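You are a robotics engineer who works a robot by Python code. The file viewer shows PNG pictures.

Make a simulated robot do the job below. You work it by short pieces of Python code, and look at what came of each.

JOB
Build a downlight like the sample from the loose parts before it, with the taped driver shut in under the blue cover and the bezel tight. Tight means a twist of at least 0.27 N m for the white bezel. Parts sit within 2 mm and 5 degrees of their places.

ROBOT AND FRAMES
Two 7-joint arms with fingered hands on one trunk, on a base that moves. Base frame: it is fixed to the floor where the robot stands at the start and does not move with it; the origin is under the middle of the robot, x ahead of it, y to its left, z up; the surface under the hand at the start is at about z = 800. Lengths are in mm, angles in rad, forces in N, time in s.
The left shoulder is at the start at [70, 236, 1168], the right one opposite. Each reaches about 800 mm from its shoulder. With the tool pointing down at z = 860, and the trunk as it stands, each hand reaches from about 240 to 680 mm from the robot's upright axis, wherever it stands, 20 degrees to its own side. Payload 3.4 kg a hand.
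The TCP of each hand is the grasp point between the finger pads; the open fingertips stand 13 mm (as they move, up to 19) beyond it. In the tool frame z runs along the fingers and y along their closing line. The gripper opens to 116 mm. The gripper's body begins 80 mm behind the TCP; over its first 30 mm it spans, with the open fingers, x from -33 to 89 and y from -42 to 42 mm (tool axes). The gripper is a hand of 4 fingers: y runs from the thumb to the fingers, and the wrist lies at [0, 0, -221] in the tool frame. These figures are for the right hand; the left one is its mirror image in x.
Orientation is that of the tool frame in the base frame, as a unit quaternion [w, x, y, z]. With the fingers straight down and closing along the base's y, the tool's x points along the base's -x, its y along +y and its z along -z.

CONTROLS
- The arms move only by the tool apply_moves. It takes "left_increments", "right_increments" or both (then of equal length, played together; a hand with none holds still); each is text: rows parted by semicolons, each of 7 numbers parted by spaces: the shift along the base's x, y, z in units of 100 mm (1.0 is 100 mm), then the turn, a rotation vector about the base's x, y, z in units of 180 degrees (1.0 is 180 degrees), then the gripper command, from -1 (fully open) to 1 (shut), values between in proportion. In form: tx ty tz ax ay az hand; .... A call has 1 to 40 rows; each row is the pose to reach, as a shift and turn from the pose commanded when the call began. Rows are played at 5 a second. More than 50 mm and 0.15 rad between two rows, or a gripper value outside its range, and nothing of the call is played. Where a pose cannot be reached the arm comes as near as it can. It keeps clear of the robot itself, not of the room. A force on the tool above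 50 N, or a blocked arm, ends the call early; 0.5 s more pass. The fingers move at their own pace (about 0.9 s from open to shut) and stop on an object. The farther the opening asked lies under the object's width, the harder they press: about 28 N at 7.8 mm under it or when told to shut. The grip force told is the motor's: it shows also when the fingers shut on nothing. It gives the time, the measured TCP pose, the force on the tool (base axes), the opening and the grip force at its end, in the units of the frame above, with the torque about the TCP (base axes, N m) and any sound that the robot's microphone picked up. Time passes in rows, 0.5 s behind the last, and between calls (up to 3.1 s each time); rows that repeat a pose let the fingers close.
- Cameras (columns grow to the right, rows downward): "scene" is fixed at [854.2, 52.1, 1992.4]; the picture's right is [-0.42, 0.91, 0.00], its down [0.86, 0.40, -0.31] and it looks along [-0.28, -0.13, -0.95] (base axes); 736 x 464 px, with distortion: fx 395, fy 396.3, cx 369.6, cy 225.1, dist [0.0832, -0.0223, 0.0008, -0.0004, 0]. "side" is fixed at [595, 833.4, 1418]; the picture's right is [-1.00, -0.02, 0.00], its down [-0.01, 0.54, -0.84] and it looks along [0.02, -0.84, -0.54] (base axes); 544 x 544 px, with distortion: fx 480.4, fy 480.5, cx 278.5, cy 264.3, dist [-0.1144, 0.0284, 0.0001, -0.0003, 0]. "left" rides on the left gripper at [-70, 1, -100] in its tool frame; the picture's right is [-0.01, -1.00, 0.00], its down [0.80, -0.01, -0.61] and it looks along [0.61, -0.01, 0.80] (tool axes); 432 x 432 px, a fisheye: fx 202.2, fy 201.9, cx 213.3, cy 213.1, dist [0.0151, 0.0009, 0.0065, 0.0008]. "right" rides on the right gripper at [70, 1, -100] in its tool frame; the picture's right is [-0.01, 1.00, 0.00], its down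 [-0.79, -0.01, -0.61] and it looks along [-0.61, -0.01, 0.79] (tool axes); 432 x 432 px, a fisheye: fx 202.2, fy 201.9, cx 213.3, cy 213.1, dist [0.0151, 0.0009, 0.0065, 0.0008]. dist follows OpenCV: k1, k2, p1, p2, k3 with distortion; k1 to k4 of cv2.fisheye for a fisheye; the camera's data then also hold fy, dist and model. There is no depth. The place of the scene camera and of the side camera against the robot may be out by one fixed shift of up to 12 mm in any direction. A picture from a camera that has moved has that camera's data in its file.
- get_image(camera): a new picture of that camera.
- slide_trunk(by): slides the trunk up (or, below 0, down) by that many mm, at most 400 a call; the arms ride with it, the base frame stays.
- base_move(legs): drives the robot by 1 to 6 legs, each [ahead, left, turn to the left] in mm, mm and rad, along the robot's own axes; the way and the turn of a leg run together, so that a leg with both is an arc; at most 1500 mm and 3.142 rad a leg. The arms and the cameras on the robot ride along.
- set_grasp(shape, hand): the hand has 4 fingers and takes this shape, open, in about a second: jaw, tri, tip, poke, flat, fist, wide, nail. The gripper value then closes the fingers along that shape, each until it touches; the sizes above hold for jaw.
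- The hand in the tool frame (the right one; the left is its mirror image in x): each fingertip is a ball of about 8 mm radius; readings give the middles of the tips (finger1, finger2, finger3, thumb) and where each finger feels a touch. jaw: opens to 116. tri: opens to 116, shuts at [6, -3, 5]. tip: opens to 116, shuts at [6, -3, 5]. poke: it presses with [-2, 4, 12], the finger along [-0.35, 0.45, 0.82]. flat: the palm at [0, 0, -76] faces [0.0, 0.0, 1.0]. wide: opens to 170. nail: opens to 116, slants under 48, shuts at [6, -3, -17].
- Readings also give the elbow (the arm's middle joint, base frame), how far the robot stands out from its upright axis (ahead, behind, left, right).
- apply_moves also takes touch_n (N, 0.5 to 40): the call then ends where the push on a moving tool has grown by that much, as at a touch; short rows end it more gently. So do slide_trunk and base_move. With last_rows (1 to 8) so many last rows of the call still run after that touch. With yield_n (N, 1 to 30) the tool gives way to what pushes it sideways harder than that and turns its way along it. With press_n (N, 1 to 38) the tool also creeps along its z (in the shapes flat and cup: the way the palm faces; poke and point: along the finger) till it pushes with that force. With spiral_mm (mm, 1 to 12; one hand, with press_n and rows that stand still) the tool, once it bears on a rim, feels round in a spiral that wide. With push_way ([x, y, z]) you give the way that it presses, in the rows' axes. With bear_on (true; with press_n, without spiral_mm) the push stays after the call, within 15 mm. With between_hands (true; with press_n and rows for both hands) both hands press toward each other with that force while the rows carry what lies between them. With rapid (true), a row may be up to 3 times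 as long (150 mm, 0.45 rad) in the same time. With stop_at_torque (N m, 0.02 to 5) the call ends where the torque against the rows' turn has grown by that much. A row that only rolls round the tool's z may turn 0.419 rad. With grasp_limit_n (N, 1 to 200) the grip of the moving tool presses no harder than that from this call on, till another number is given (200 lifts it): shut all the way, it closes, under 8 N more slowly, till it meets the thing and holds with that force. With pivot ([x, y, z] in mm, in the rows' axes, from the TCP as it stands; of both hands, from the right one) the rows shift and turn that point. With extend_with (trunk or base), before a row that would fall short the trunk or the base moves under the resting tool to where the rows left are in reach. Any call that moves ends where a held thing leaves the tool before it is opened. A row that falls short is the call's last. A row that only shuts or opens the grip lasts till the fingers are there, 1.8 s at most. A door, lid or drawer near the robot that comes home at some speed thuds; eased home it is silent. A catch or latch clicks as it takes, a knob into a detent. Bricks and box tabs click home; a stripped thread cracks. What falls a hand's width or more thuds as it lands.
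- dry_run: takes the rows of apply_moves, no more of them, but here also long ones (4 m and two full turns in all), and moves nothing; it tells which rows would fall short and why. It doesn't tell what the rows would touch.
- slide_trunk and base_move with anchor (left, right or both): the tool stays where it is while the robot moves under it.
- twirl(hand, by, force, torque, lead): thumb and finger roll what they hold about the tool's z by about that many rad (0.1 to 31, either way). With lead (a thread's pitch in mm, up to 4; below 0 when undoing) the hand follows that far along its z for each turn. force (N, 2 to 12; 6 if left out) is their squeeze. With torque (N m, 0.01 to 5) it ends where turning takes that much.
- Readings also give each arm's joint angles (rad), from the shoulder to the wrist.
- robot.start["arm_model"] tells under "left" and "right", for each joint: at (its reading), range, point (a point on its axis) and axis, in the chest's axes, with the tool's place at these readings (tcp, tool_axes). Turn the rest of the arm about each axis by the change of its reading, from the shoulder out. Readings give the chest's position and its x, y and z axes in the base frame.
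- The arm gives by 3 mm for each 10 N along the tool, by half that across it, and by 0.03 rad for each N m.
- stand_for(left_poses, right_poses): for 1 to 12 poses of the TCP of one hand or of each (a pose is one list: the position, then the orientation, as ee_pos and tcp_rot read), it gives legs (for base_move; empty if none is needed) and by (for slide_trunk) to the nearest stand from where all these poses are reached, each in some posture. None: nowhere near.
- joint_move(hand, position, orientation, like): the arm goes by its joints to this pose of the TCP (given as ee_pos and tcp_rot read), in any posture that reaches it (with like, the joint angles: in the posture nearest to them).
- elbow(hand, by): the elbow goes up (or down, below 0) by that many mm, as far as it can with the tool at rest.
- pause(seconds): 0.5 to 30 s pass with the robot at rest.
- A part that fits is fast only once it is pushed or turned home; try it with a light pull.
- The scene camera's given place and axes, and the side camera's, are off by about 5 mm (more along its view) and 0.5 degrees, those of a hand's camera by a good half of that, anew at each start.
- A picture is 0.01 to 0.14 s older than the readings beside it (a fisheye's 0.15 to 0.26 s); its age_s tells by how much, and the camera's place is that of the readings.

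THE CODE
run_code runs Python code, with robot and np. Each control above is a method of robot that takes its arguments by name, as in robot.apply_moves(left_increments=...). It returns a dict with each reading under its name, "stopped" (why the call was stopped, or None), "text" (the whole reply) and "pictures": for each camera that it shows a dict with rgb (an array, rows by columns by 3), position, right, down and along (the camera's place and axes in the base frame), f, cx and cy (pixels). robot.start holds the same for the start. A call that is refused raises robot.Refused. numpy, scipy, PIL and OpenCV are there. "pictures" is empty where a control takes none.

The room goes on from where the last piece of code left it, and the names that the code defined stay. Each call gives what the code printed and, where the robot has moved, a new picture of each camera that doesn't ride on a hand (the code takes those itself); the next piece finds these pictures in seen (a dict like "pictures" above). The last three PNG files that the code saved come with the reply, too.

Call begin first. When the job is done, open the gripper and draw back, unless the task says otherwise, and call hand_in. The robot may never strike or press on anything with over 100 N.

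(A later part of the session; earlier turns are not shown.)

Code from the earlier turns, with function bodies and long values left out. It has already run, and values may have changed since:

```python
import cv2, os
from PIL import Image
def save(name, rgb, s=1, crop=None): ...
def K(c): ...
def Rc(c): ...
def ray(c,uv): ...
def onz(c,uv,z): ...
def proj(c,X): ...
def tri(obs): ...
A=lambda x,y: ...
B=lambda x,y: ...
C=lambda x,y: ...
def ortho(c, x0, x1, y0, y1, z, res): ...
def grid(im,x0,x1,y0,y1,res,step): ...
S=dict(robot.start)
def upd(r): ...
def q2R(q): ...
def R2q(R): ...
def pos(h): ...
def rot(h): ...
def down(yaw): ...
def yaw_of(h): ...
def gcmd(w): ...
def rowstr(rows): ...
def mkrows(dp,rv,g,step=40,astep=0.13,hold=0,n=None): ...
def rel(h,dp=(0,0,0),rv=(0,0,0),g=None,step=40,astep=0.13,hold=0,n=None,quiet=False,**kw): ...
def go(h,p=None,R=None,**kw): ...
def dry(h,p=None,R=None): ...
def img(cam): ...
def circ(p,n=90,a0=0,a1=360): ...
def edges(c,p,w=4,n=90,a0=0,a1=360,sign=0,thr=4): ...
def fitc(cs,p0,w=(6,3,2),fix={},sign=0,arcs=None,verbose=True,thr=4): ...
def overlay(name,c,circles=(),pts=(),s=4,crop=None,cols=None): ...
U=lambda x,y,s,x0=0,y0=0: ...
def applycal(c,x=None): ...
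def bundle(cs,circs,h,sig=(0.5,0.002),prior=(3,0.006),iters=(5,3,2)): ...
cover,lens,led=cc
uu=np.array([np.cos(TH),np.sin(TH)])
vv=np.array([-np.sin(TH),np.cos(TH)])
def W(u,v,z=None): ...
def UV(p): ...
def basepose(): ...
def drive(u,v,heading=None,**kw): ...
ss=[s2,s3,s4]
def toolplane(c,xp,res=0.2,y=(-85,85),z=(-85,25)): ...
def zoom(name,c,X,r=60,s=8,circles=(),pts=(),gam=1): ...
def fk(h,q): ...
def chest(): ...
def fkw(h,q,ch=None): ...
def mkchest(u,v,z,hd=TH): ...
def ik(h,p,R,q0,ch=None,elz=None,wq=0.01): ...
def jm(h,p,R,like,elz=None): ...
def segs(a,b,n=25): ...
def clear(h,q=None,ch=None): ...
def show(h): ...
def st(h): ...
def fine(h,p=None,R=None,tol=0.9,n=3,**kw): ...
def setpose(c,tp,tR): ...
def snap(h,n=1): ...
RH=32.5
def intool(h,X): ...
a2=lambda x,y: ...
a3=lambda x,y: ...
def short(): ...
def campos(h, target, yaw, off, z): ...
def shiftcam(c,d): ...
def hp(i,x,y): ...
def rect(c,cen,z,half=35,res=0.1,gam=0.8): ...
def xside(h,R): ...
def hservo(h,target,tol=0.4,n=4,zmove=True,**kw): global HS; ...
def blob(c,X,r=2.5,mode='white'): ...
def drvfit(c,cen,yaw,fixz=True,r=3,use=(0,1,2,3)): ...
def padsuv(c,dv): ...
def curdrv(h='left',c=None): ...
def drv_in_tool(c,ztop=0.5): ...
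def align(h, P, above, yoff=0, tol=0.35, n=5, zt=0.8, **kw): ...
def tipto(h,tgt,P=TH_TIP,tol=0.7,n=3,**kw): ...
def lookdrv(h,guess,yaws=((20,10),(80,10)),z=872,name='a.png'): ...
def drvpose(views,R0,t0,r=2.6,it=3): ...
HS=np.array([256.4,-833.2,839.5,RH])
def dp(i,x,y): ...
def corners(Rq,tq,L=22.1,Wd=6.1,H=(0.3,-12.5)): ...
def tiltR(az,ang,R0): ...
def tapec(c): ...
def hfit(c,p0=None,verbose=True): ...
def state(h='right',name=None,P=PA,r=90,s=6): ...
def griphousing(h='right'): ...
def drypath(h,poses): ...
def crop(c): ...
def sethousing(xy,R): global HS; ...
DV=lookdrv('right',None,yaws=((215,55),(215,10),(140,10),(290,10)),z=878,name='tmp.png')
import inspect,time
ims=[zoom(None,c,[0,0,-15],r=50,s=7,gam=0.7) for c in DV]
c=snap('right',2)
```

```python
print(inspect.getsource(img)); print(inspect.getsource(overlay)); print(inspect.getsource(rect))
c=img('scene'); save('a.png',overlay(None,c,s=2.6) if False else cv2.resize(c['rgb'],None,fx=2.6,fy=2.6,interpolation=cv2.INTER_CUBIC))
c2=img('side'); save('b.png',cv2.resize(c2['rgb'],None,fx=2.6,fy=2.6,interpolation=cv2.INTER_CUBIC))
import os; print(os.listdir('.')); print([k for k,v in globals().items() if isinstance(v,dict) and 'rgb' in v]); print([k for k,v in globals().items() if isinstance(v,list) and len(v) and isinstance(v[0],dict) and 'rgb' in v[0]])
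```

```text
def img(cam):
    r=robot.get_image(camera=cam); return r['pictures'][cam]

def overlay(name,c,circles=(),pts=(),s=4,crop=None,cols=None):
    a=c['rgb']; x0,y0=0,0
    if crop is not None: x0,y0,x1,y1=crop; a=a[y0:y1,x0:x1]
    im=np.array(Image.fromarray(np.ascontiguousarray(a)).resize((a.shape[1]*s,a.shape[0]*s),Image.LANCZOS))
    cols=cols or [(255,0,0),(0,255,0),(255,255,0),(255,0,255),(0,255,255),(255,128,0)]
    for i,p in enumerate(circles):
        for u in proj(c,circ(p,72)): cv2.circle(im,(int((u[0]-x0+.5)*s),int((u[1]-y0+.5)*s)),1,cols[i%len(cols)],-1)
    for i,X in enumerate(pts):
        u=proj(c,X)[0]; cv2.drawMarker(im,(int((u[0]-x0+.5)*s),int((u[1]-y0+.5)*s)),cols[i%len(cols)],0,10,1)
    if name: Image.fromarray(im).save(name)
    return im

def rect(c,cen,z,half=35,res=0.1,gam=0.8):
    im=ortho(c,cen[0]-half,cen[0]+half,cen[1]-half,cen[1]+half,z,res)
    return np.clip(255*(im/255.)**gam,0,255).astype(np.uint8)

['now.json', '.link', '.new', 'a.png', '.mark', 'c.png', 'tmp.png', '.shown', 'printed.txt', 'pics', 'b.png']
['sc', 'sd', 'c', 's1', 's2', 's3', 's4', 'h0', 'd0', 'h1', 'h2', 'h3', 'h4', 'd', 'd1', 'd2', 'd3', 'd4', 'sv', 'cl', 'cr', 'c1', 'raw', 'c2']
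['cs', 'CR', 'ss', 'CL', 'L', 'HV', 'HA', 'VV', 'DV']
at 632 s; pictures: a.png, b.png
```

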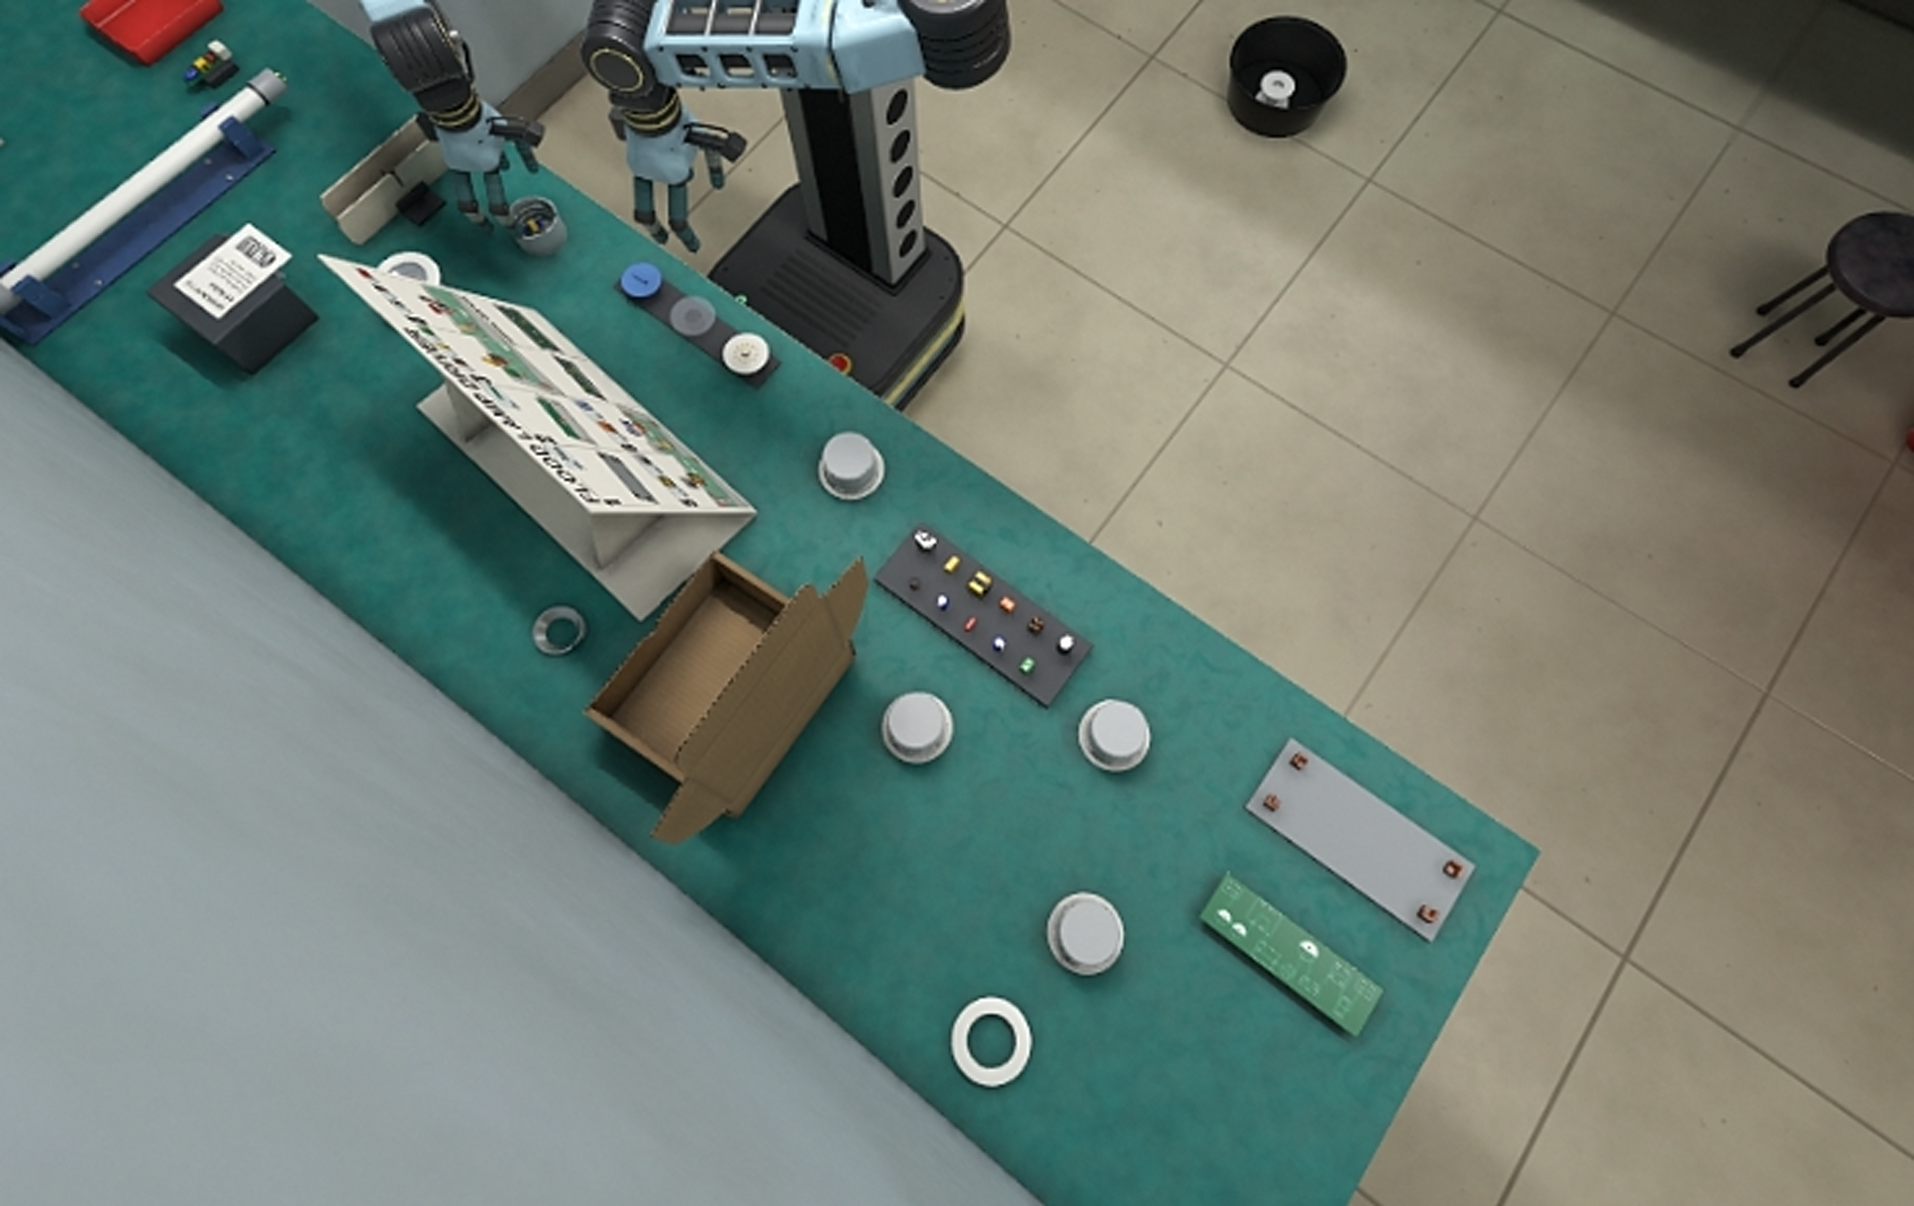

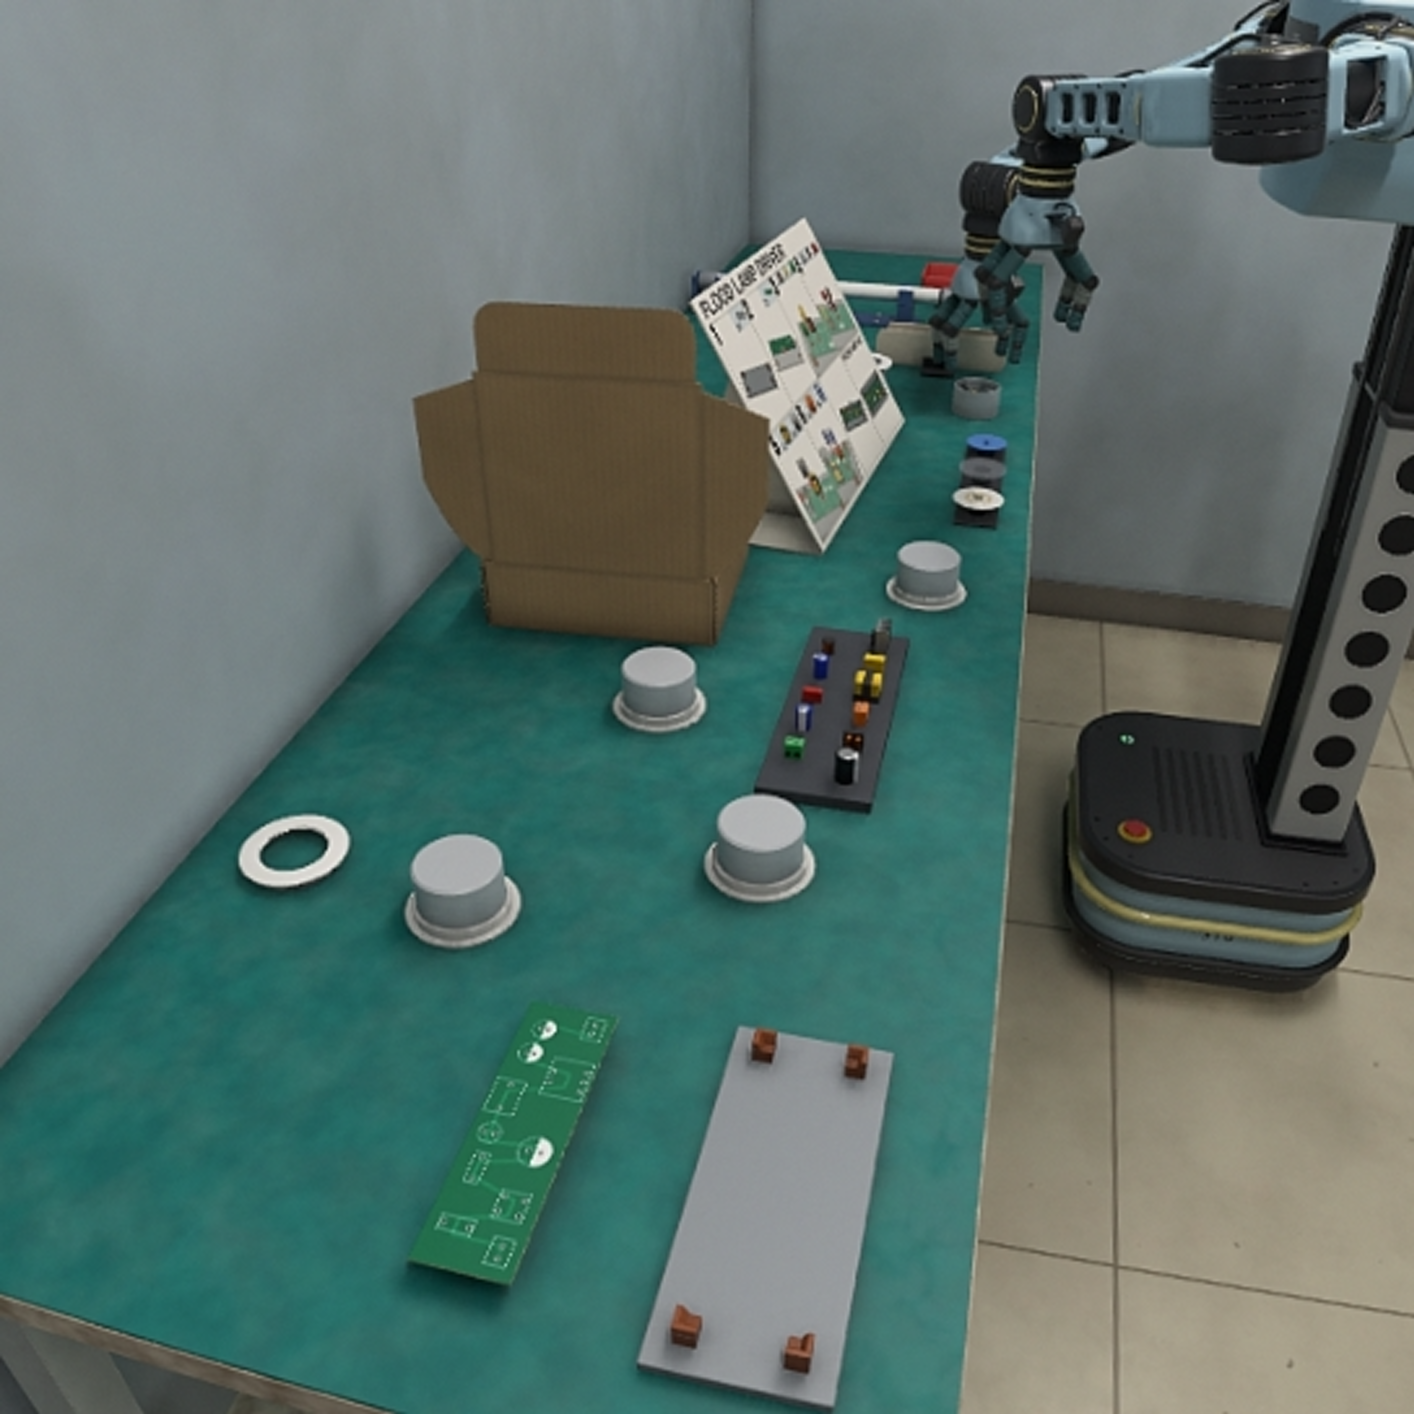

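```python
ims=[]
for nm in ['d0','d1','d2','d3','d4','cl','c1']:
    c=globals()[nm]; a=c['rgb'].astype(int)
    m=(a[...,0]>120)&(a[...,1]>100)&(a[...,2]<0.45*a[...,1])&(a[...,0]>a[...,1]*0.95)
    m[:100]=0; m[330:]=0; m[:,:130]=0; m[:,300:]=0
    if m.sum()==0: print(nm,'none'); continue
    ys,xs=np.nonzero(m); x,y=int(np.median(xs)),int(np.median(ys)); print(nm,x,y,m.sum(),c['position'])
    ims.append(overlay(None,dict(c,rgb=(255*(c['rgb']/255.)**0.7).astype(np.uint8)),s=7,crop=(x-45,y-45,x+45,y+45)))
while len(ims)<6: ims.append(ims[0]*0)
save('a.png',np.vstack([np.hstack(ims[:3]),np.hstack(ims[3:6])]))
print(len(os.listdir('pics')),os.listdir('pics')[:10])
```

```text
d0 234 143 18 [ 682.32  411.41 1197.71]
d1 221 166 110 [737.96 408.61 977.65]
d2 217 170 161 [754.99 411.91 948.17]
d3 214 224 97 [714.69 288.43 948.49]
d4 208 220 110 [723.61 288.84 948.52]
cl 213 167 347 [ 278.56 -790.3   965.39]
c1 213 163 177 [ 274.28 -799.96  940.69]
904 ['294_right.json', '171_side.png', '220_scene.json', '001_scene.png', '090_right.png', '137_side.png', '462_right.json', '371_left.png', '297_scene.json', '522_right.json']
at 632 s; pictures: a.png
```

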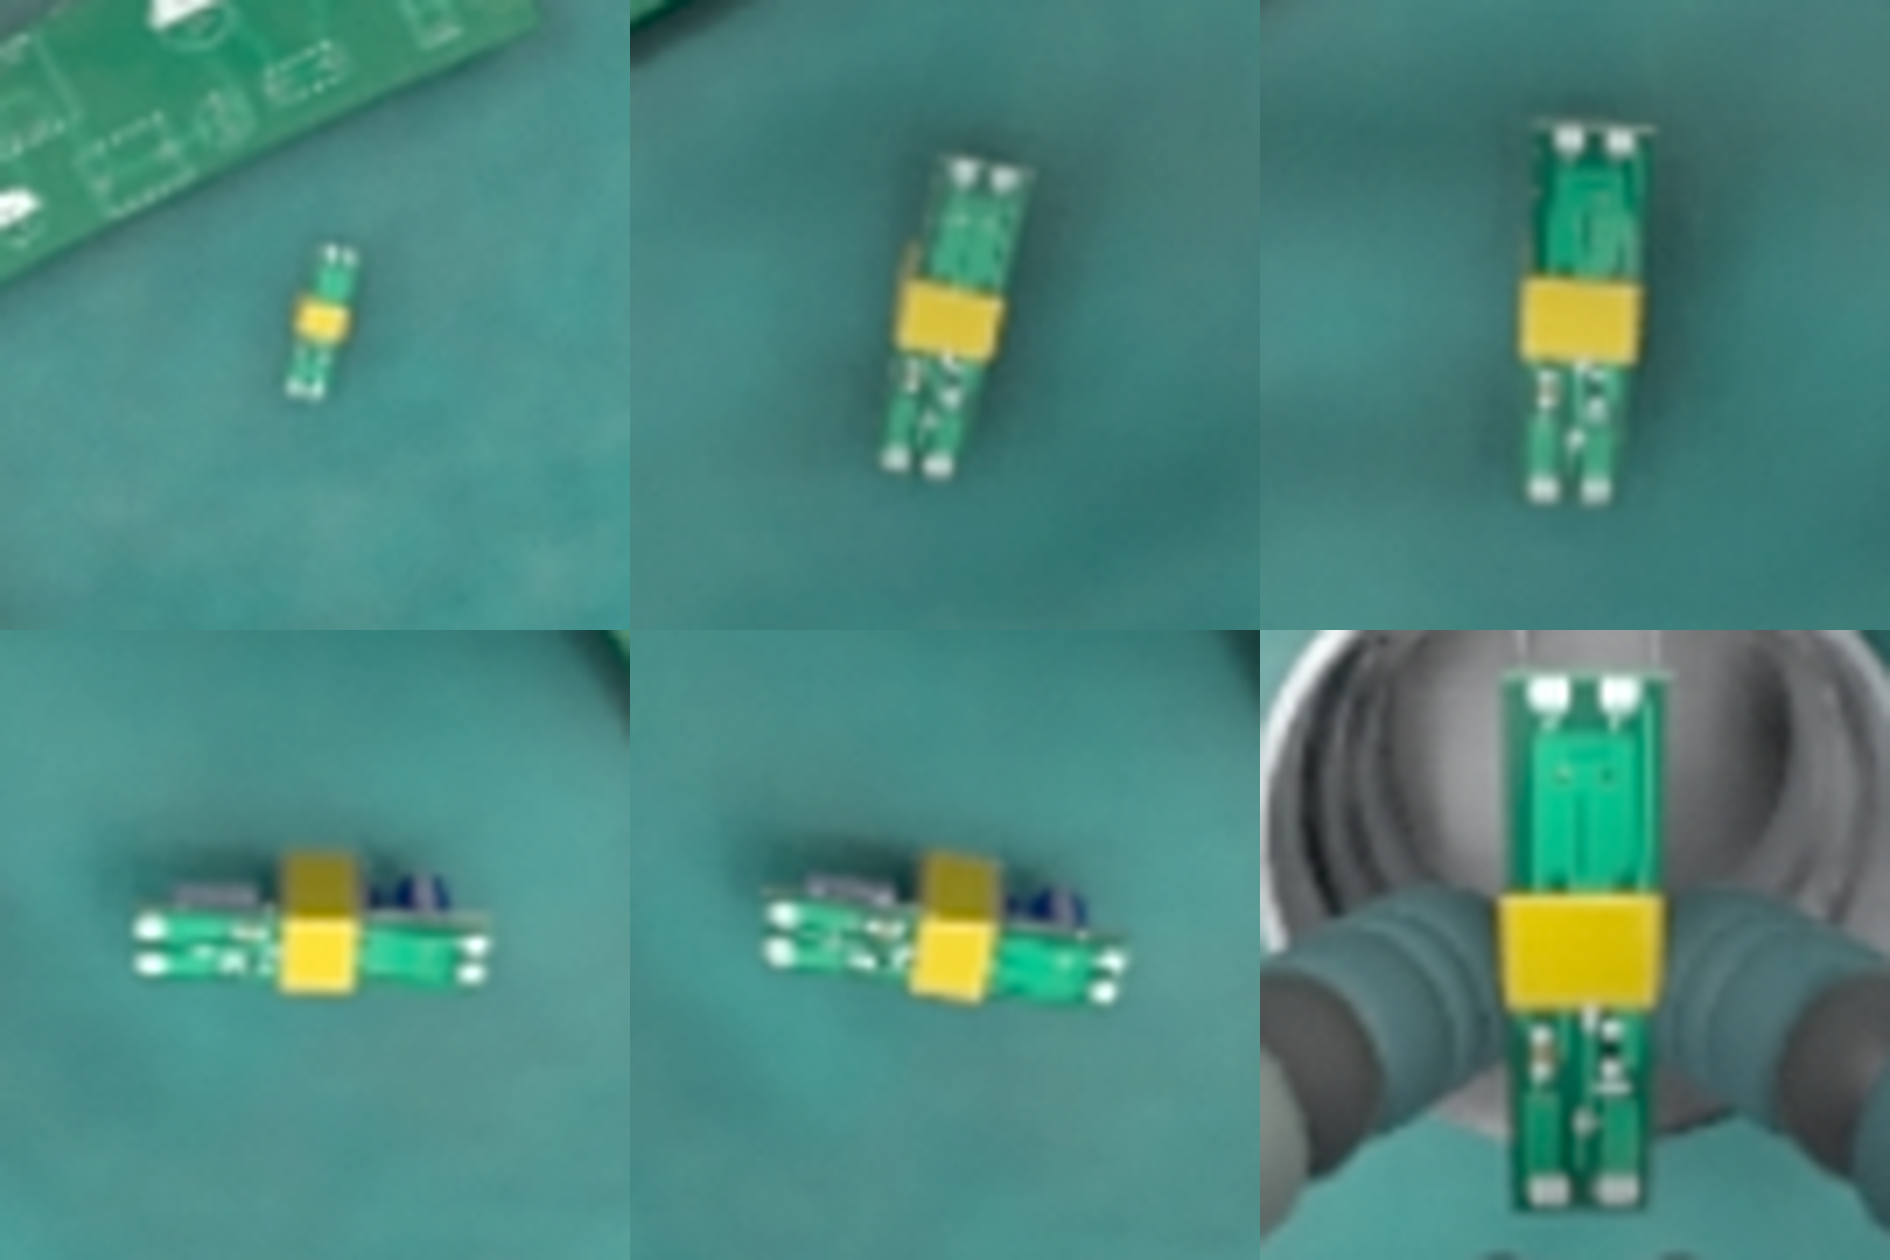

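```python
for nm in ['s1','s2','s3','s4','sv','h0','cr']:
    c=globals()[nm]; print(nm,np.round(c['position']),np.round(c['along'],2))
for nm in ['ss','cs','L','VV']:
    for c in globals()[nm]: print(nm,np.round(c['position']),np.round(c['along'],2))
import json
J=[]
for f in sorted(os.listdir('pics')):
    if f.endswith('.json') and ('right' in f or 'left' in f):
        j=json.load(open('pics/'+f)); J.append((f,j))
print(J[0])
best=sorted(J,key=lambda x:UV(np.array(x[1]['position']))[1])[:12]
for f,j in best: print(f,np.round(j['position']),np.round(j['along'],2))
```

```text
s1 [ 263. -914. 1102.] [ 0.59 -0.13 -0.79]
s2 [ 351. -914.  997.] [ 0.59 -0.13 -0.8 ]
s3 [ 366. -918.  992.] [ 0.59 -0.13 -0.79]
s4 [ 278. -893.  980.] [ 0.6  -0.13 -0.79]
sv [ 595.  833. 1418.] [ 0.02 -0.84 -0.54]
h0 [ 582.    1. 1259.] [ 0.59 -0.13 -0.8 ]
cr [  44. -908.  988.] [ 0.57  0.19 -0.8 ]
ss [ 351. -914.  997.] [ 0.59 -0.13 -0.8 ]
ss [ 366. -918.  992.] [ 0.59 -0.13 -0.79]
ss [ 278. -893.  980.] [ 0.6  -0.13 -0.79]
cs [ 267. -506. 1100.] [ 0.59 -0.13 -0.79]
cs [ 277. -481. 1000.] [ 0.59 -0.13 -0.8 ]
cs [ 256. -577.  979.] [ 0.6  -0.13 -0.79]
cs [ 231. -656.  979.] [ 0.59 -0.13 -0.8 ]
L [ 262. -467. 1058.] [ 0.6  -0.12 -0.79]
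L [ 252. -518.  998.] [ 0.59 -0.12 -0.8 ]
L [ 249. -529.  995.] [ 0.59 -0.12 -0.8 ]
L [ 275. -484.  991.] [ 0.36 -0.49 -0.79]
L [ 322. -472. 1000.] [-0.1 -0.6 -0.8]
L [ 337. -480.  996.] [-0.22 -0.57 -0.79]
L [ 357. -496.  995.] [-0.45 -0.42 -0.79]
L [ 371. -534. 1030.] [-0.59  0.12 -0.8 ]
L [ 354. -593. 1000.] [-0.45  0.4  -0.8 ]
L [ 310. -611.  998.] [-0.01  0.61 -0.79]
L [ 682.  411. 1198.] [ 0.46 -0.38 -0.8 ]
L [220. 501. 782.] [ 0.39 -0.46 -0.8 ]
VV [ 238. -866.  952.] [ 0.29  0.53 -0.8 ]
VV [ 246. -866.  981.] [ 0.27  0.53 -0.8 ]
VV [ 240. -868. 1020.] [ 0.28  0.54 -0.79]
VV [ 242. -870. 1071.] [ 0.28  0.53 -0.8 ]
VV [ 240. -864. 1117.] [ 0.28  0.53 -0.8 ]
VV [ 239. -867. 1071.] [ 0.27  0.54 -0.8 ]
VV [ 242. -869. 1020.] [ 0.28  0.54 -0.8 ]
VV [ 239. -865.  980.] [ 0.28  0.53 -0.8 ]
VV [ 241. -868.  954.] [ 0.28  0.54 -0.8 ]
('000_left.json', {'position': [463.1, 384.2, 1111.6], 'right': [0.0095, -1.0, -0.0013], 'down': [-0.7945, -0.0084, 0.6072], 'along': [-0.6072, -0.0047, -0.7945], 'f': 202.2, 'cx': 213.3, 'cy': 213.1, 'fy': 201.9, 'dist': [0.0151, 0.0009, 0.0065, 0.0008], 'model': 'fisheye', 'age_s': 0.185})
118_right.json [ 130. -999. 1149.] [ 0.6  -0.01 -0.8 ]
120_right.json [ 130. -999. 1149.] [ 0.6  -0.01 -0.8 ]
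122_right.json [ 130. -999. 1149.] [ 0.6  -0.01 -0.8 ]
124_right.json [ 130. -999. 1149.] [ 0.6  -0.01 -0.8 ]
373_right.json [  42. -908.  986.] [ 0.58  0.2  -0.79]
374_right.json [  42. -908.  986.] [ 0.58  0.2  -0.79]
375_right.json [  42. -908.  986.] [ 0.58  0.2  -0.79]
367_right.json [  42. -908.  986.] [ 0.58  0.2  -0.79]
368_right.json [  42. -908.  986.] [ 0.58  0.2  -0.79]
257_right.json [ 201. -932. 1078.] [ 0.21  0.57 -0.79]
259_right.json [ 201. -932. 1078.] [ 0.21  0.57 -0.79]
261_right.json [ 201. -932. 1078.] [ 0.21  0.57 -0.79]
at 632 s; pictures: none, as the robot has not moved
```

```python
a=np.mean([np.array(Image.open('pics/%d_right.png'%i).convert('RGB')) for i in (118,120,122,124)],0).astype(np.uint8)
save('a.png',cv2.resize(a,None,fx=4,fy=4,interpolation=cv2.INTER_CUBIC))
sm=np.mean([img('scene')['rgb'] for i in range(4)],0).astype(np.uint8)
save('b.png',cv2.resize(sm[0:150,0:190],None,fx=8,fy=8,interpolation=cv2.INTER_CUBIC))
SM=np.array([424,-924.7,835])
save('c.png',np.hstack([zoom(None,c,SM,r=55,s=6,gam=0.9) for c in ss]))
```

```text
None origin 164 112 scale 6
None origin 165 97 scale 6
None origin 158 187 scale 6
at 632 s; pictures: a.png, b.png, c.png
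```

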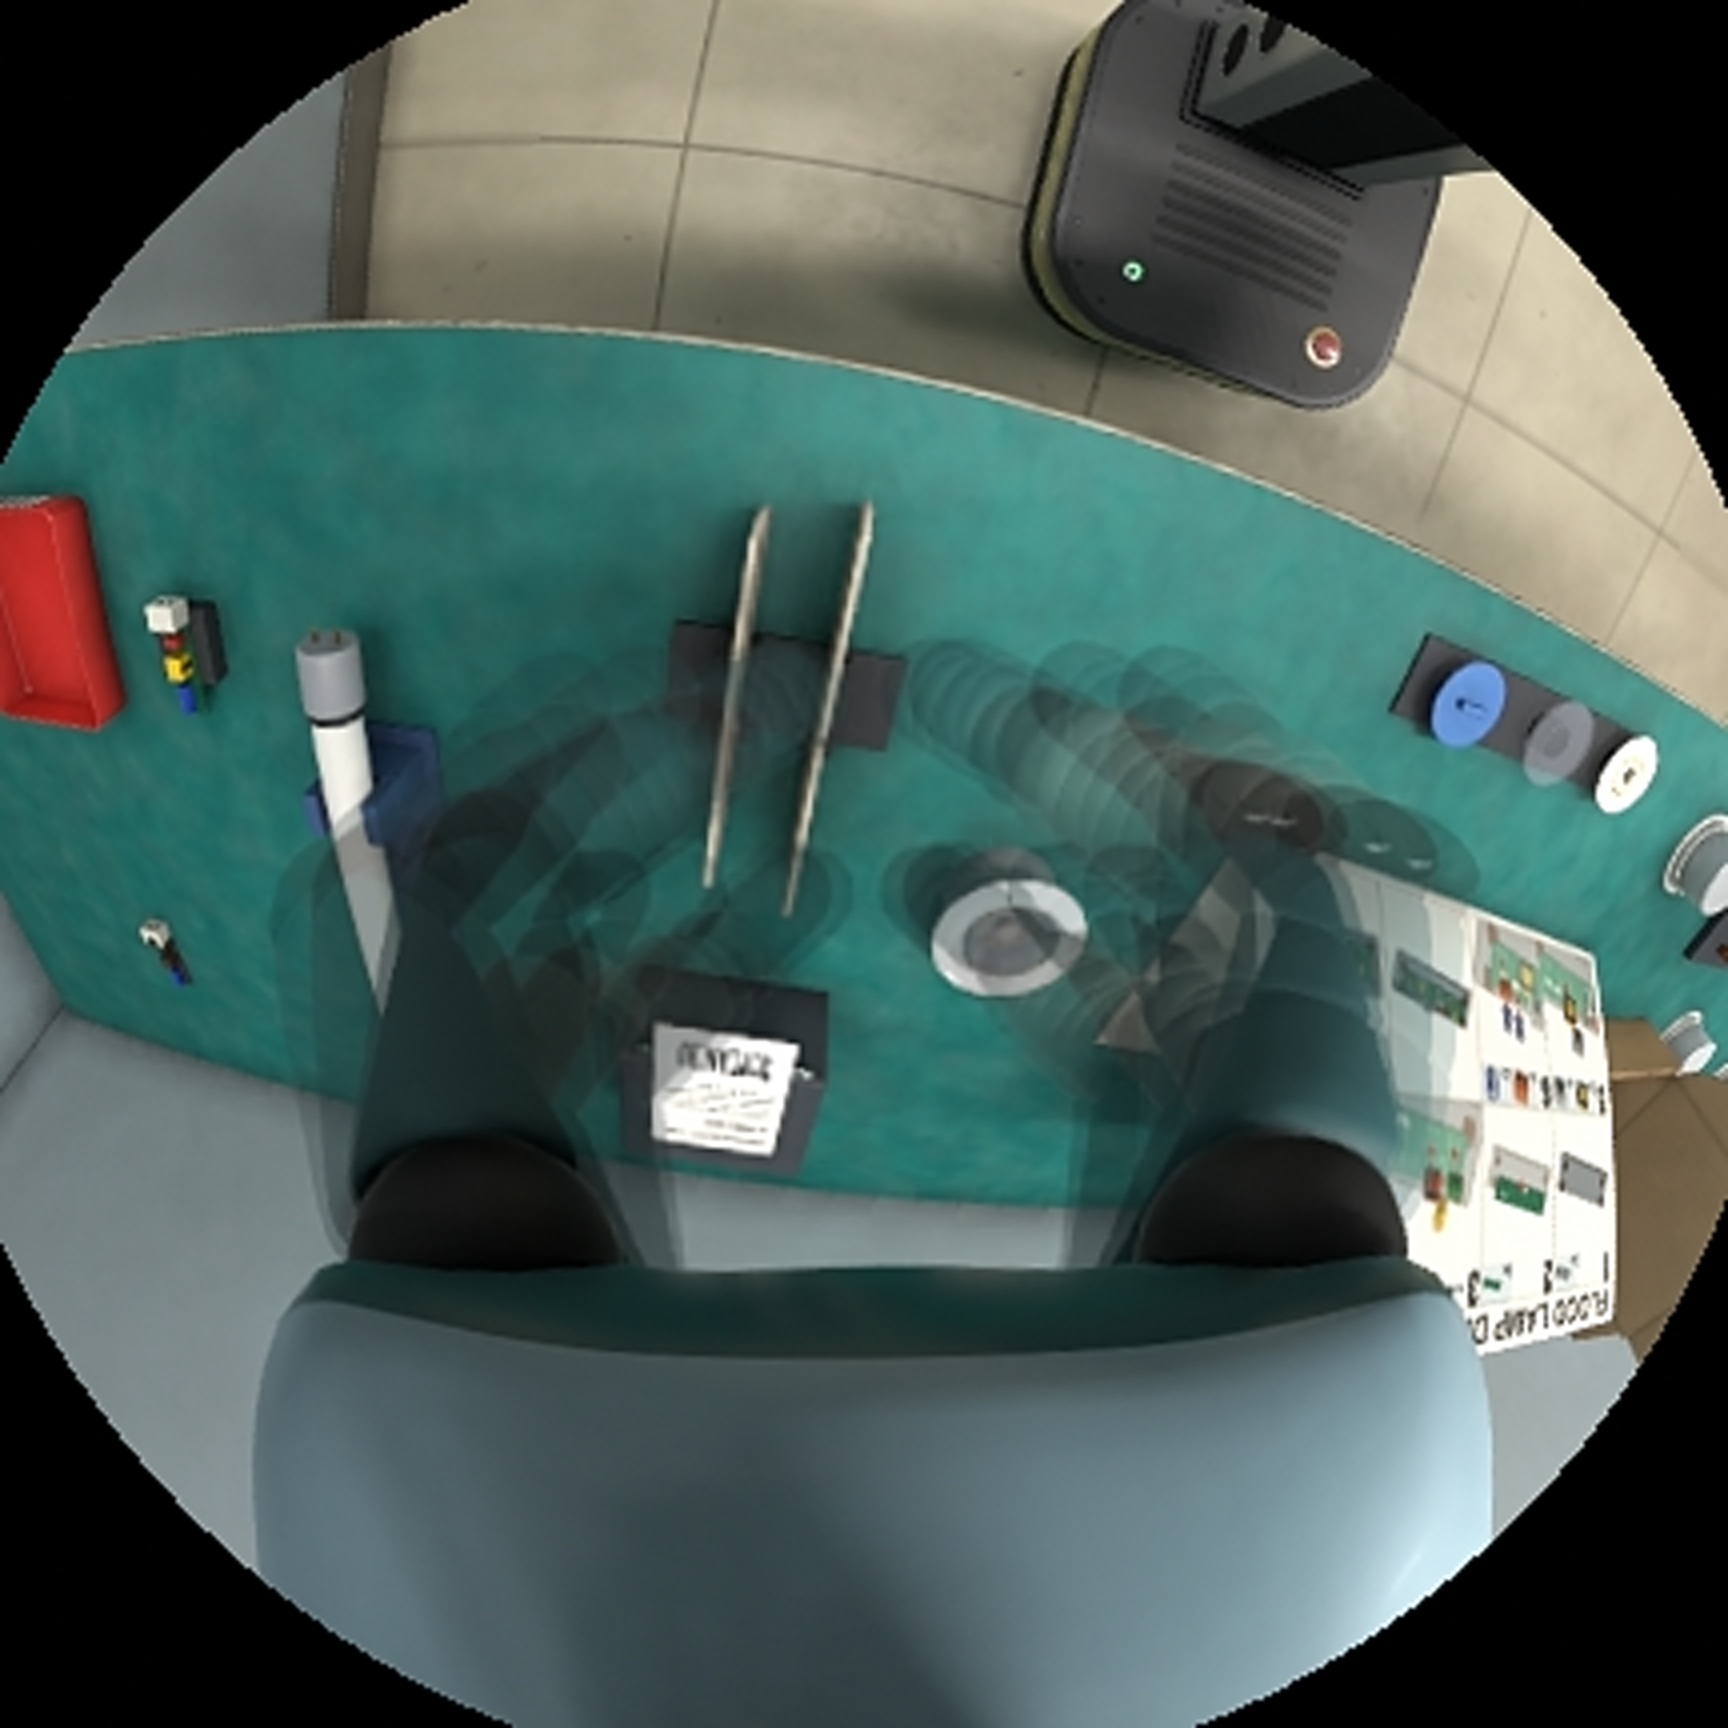

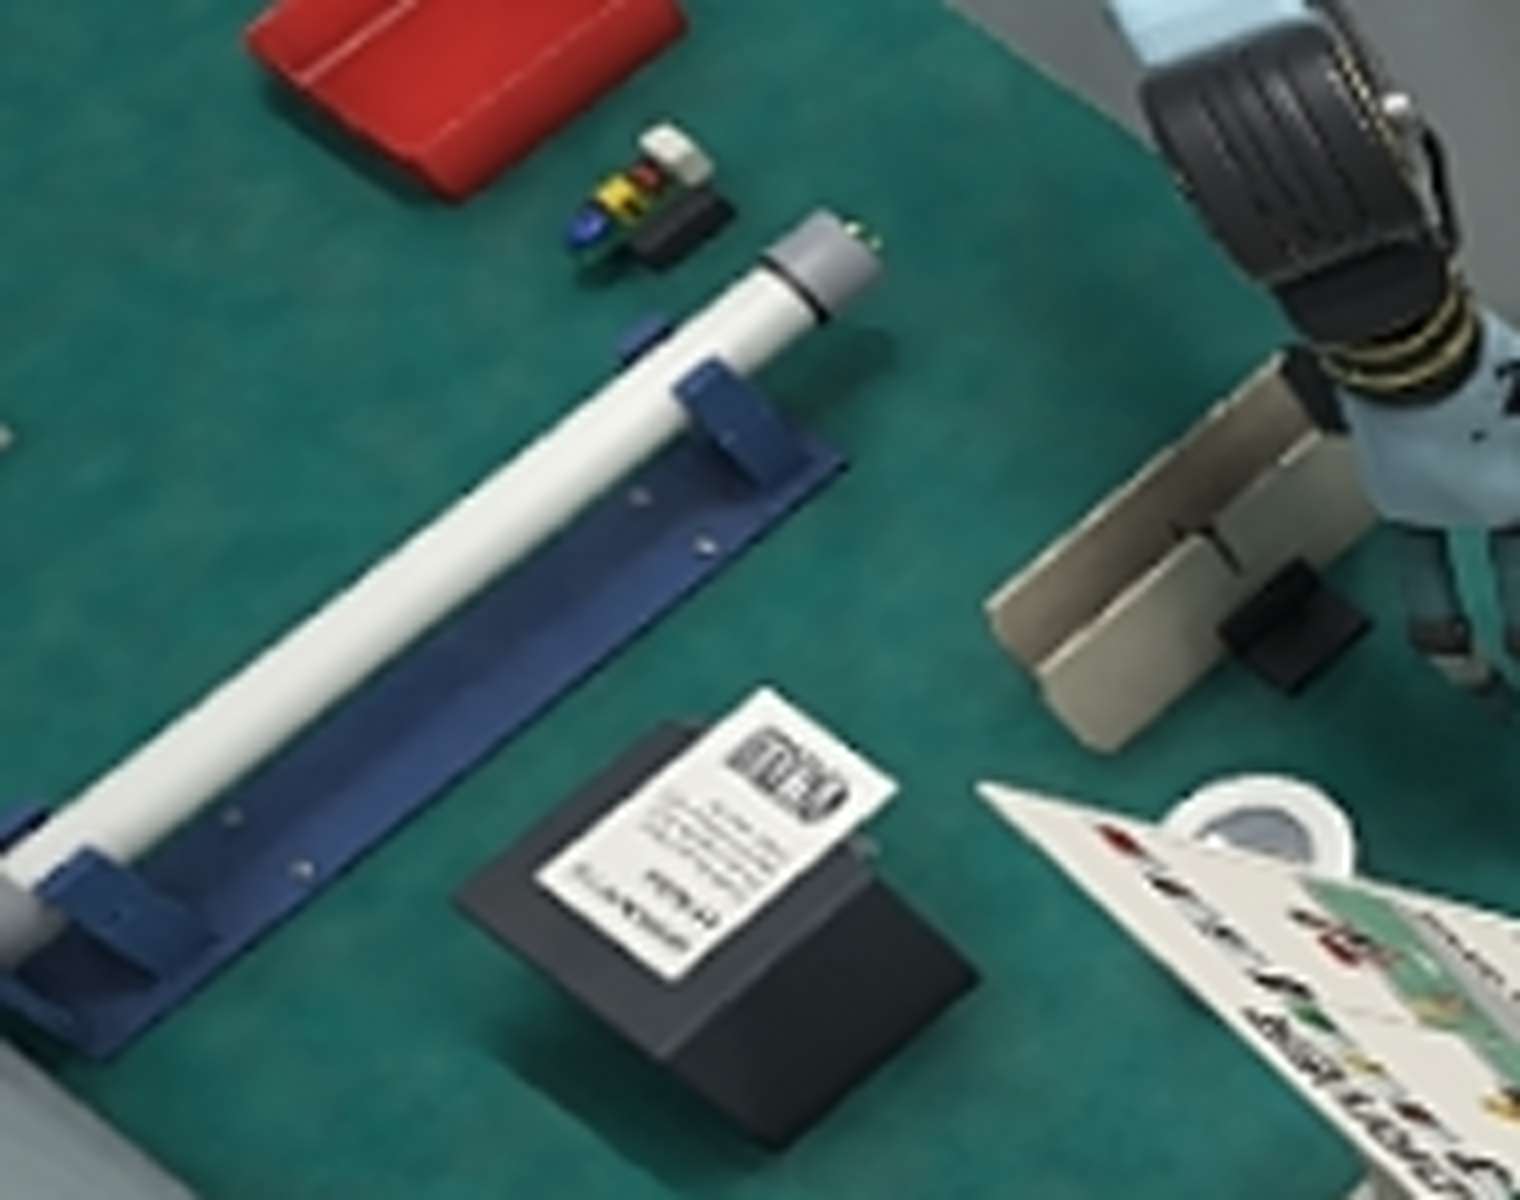

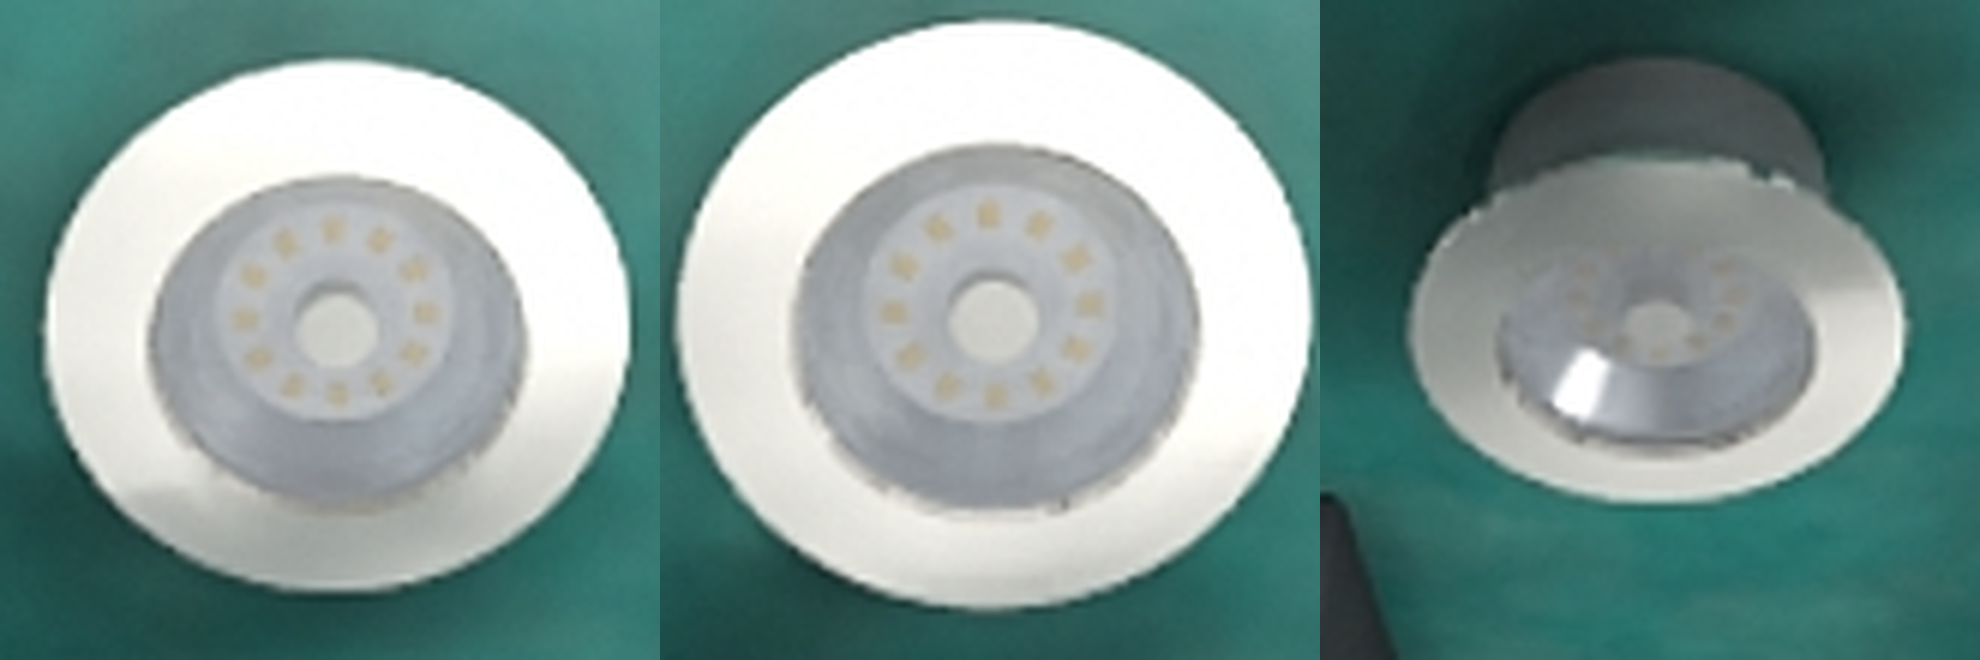

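```python
AZ=-102.1
Rh_r=tiltR(AZ,90,down(167.9)); Rh_l=tiltR(AZ+180,90,down(-102.1))
print(Rh_r.as_matrix().round(2)); print(Rh_l.as_matrix().round(2))
Pm=W(430,-720,1000)
pr=Pm+np.r_[vv,0]*12; pl=Pm+np.r_[vv,0]*32
drypath('right',[(np.r_[HS[:2],880],down(250)),(np.r_[HS[:2],950],down(167.9)),(pr,tiltR(AZ,45,down(167.9))),(pr,Rh_r)])
drypath('left',[(W(430,-520,1020),down(10)),(W(430,-520,1020),down(-102.1)),(pl+np.r_[vv,0]*100,tiltR(AZ+180,45,down(-102.1))),(pl+np.r_[vv,0]*100,Rh_l),(pl,Rh_l),(W(450,-760,890),tiltR(AZ+180,60,down(-102.1))),(W(450,-760,850),down(-102.1))])
q=np.array(S['right_joint angles'])
for p,R in [(np.r_[HS[:2],880],down(250)),(np.r_[HS[:2],950],down(167.9)),(pr,tiltR(AZ,45,down(167.9))),(pr,Rh_r)]:
    q,e,pts=ik('right',p,R,q); print(q.round(2),round(e,1),UV(pts[3]).round(),pts[3][2].round(),clear('right',q))
q=np.array(S['left_joint angles'])
for p,R in [(W(430,-520,1020),down(10)),(W(430,-520,1020),down(-102.1)),(pl+np.r_[vv,0]*100,tiltR(AZ+180,45,down(-102.1))),(pl+np.r_[vv,0]*100,Rh_l),(pl,Rh_l),(W(450,-760,890),tiltR(AZ+180,60,down(-102.1))),(W(450,-760,850),down(-102.1))]:
    q,e,pts=ik('left',p,R,q); print(q.round(2),round(e,1),UV(pts[3]).round(),pts[3][2].round(),clear('left',q))
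print(UV(HS),UV(cover),UV(led),UV([424,-924.7]),[UV(p) for p in [(645,-431),(519,-820),(502,-390),(378,-781),(402,-305)]])
```

```text
[[ 0.98 -0.    0.21]
 [-0.21 -0.    0.98]
 [ 0.   -1.   -0.  ]]
[[-0.    0.98 -0.21]
 [ 0.   -0.21 -0.98]
 [-1.   -0.   -0.  ]]
every row is in reach
left hand would fall short: row 2, 3, 4, 5, 6, 7 (row 2: joint 6, 7 at its end (1 is at the shoulder); short by 2.0 mm and 0.995 rad; the last pose is in reach with the trunk moved by -300.0 mm; with extend_with the robot looks for a place from which the rows are in reach)
[ 0.99  0.42 -1.42  1.56 -2.1   1.47 -1.87] 0.0 [  290. -1022.] 1148.0 {'lid': 714, 'sheet': 141}
[ 0.89  0.4  -1.13  1.69 -2.18  1.75 -0.48] 0.0 [  282. -1018.] 1133.0 {'lid': 714, 'sheet': 170}
[ 0.52  0.56 -0.72  1.86 -1.83  1.28 -0.76] 0.0 [  210. -1065.] 1090.0 {'lid': 666, 'sheet': 188}
[ 0.14  0.27 -0.29  1.5  -1.27  1.3  -1.58] 0.0 [  135. -1002.] 1030.0 {'lid': 666, 'sheet': 188}
[ 1.59  0.88 -1.74  1.95 -1.62  1.42 -0.12] 0.0 [ 260. -271.] 1288.0 {'lid': 467, 'sheet': 259}
[ 1.61  0.88 -1.76  1.95 -1.61  1.41 -2.07] 0.0 [ 261. -271.] 1290.0 {'lid': 468, 'sheet': 259}
[ 1.22  1.08 -1.56  1.87 -1.12  0.84 -2.68] 0.0 [ 209. -237.] 1235.0 {'lid': 414, 'sheet': 212}
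[ 0.14  0.04  0.25  1.52 -1.57  1.83 -3.  ] 23.5 [ 130. -447.] 1022.0 {'lid': 349, 'sheet': 221}
[ 0.1   0.03 -0.04  1.57 -1.57  1.53 -3.  ] 20.7 [ 121. -457.] 1019.0 {'lid': 438, 'sheet': 195}
[ 0.26 -0.01 -0.33  1.32 -2.04  1.3  -2.98] 0.0 [ 161. -477.] 1031.0 {'lid': 526, 'sheet': 132}
[ 0.62 -0.22 -0.83  1.03 -2.83  1.61 -2.33] 0.0 [ 235. -545.] 1086.0 {'lid': 604, 'sheet': 123}
[ 440.76 -760.68] [ 418.02 -597.1 ] [ 418.42 -417.33] [ 608.41 -815.28] [array([ 721.02, -286.22]), array([ 679.36, -692.99]), array([ 572.6 , -276.11]), array([ 533.31, -684.41]), array([ 457.  , -213.96])]
at 632 s; pictures: scene, side
```

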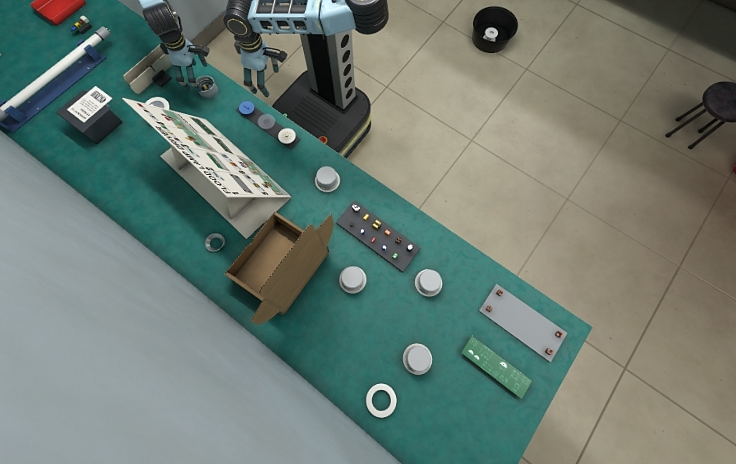

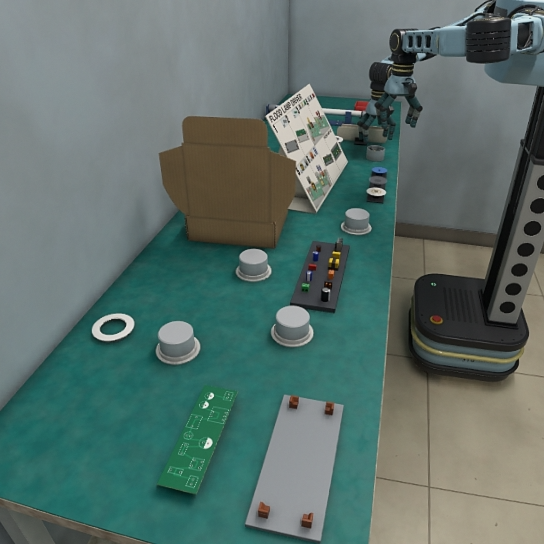

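```python
YL=-12.1; YR=77.9
Rh_r=tiltR(AZ,90,down(YR)); Rh_l=tiltR(AZ+180,90,down(YL)); V3=np.r_[vv,0]; U3=np.r_[uu,0]
PL=[(W(430,-520,1020),down(YL)),(pl+V3*100,tiltR(AZ+180,45,down(YL))),(pl+V3*100,Rh_l),(pl,Rh_l),(W(470,-750,895),tiltR(AZ+180,75,down(YL))),(W(470,-750,880),tiltR(AZ+180,45,down(YL))),(W(470,-760,860),down(YL))]
drypath('left',PL)
q=np.array(S['left_joint angles'])
for p,R in PL:
    q,e,pts=ik('left',p,R,q); print(q.round(2),round(e,1),UV(pts[3]).round(),pts[3][2].round(),clear('left',q))
drypath('right',[(np.r_[HS[:2],880],down(220)),(np.r_[HS[:2],880],down(160)),(np.r_[HS[:2],950],down(YR)),(pr,tiltR(AZ,45,down(YR))),(pr,Rh_r),(pr-V3*80,Rh_r)])
go('right',np.r_[HS[:2],880],down(220),g=gcmd(84),astep=0.14,quiet=True)
go('right',np.r_[HS[:2],872],down(160),astep=0.14,hold=2)
c=snap('right'); print(hfit(c)); save('a.png',overlay(None,c,s=2))
```

```text
left hand would fall short: row 7 (row 7: the arm would meet the other arm; short by 8.0 mm and 0.297 rad; the last pose is in reach with the trunk moved by -300.0 mm; with extend_with the robot looks for a place from which the rows are in reach)
[ 1.6   0.88 -1.75  1.95 -1.61  1.42 -0.5 ] 0.0 [ 260. -271.] 1288.0 {'lid': 467, 'sheet': 259}
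[ 1.2   1.08 -1.55  1.87 -1.13  0.85 -1.1 ] 0.0 [ 208. -237.] 1233.0 {'lid': 414, 'sheet': 212}
[ 0.57  0.9  -1.08  1.42 -0.33  1.14 -2.03] 0.0 [ 177. -265.] 1136.0 {'lid': 346, 'sheet': 212}
[ 0.61  0.73 -1.15  1.48 -0.41  0.91 -1.98] 0.0 [ 200. -301.] 1113.0 {'lid': 424, 'sheet': 187}
[ 0.75  0.39 -1.32  1.03 -0.58  0.85 -1.95] 0.0 [ 249. -386.] 1100.0 {'lid': 461, 'sheet': 109}
[ 1.22  0.39 -1.88  1.31 -0.96  0.52 -1.18] 0.0 [ 309. -384.] 1189.0 {'lid': 458, 'sheet': 112}
[ 1.46 -0.22 -2.26  0.93 -1.23  0.98 -0.49] 0.0 [ 325. -545.] 1242.0 {'lid': 592, 'sheet': 113}
right hand would fall short: row 3, 4, 5, 6 (row 3: joint 7 at its end (1 is at the shoulder); short by 29.0 mm and 1.99 rad; another posture of the arm reaches the last pose; with extend_with the robot looks for a place from which the rows are in reach)
right pos [ 271.8 -835.5  871.3] ypr [160.08   0.02  -0.11] F [0.3, -0.3, 0.2] T [0.03, 0.01, 0.0] w 83.1 gf 0.0 stop None
fit [ 270.1  -835.13  838.69   32.5 ] med px [0.12] [83]
[ 270.1  -835.13  838.69   32.5 ]
at 636 s; pictures: scene, side, a.png
```

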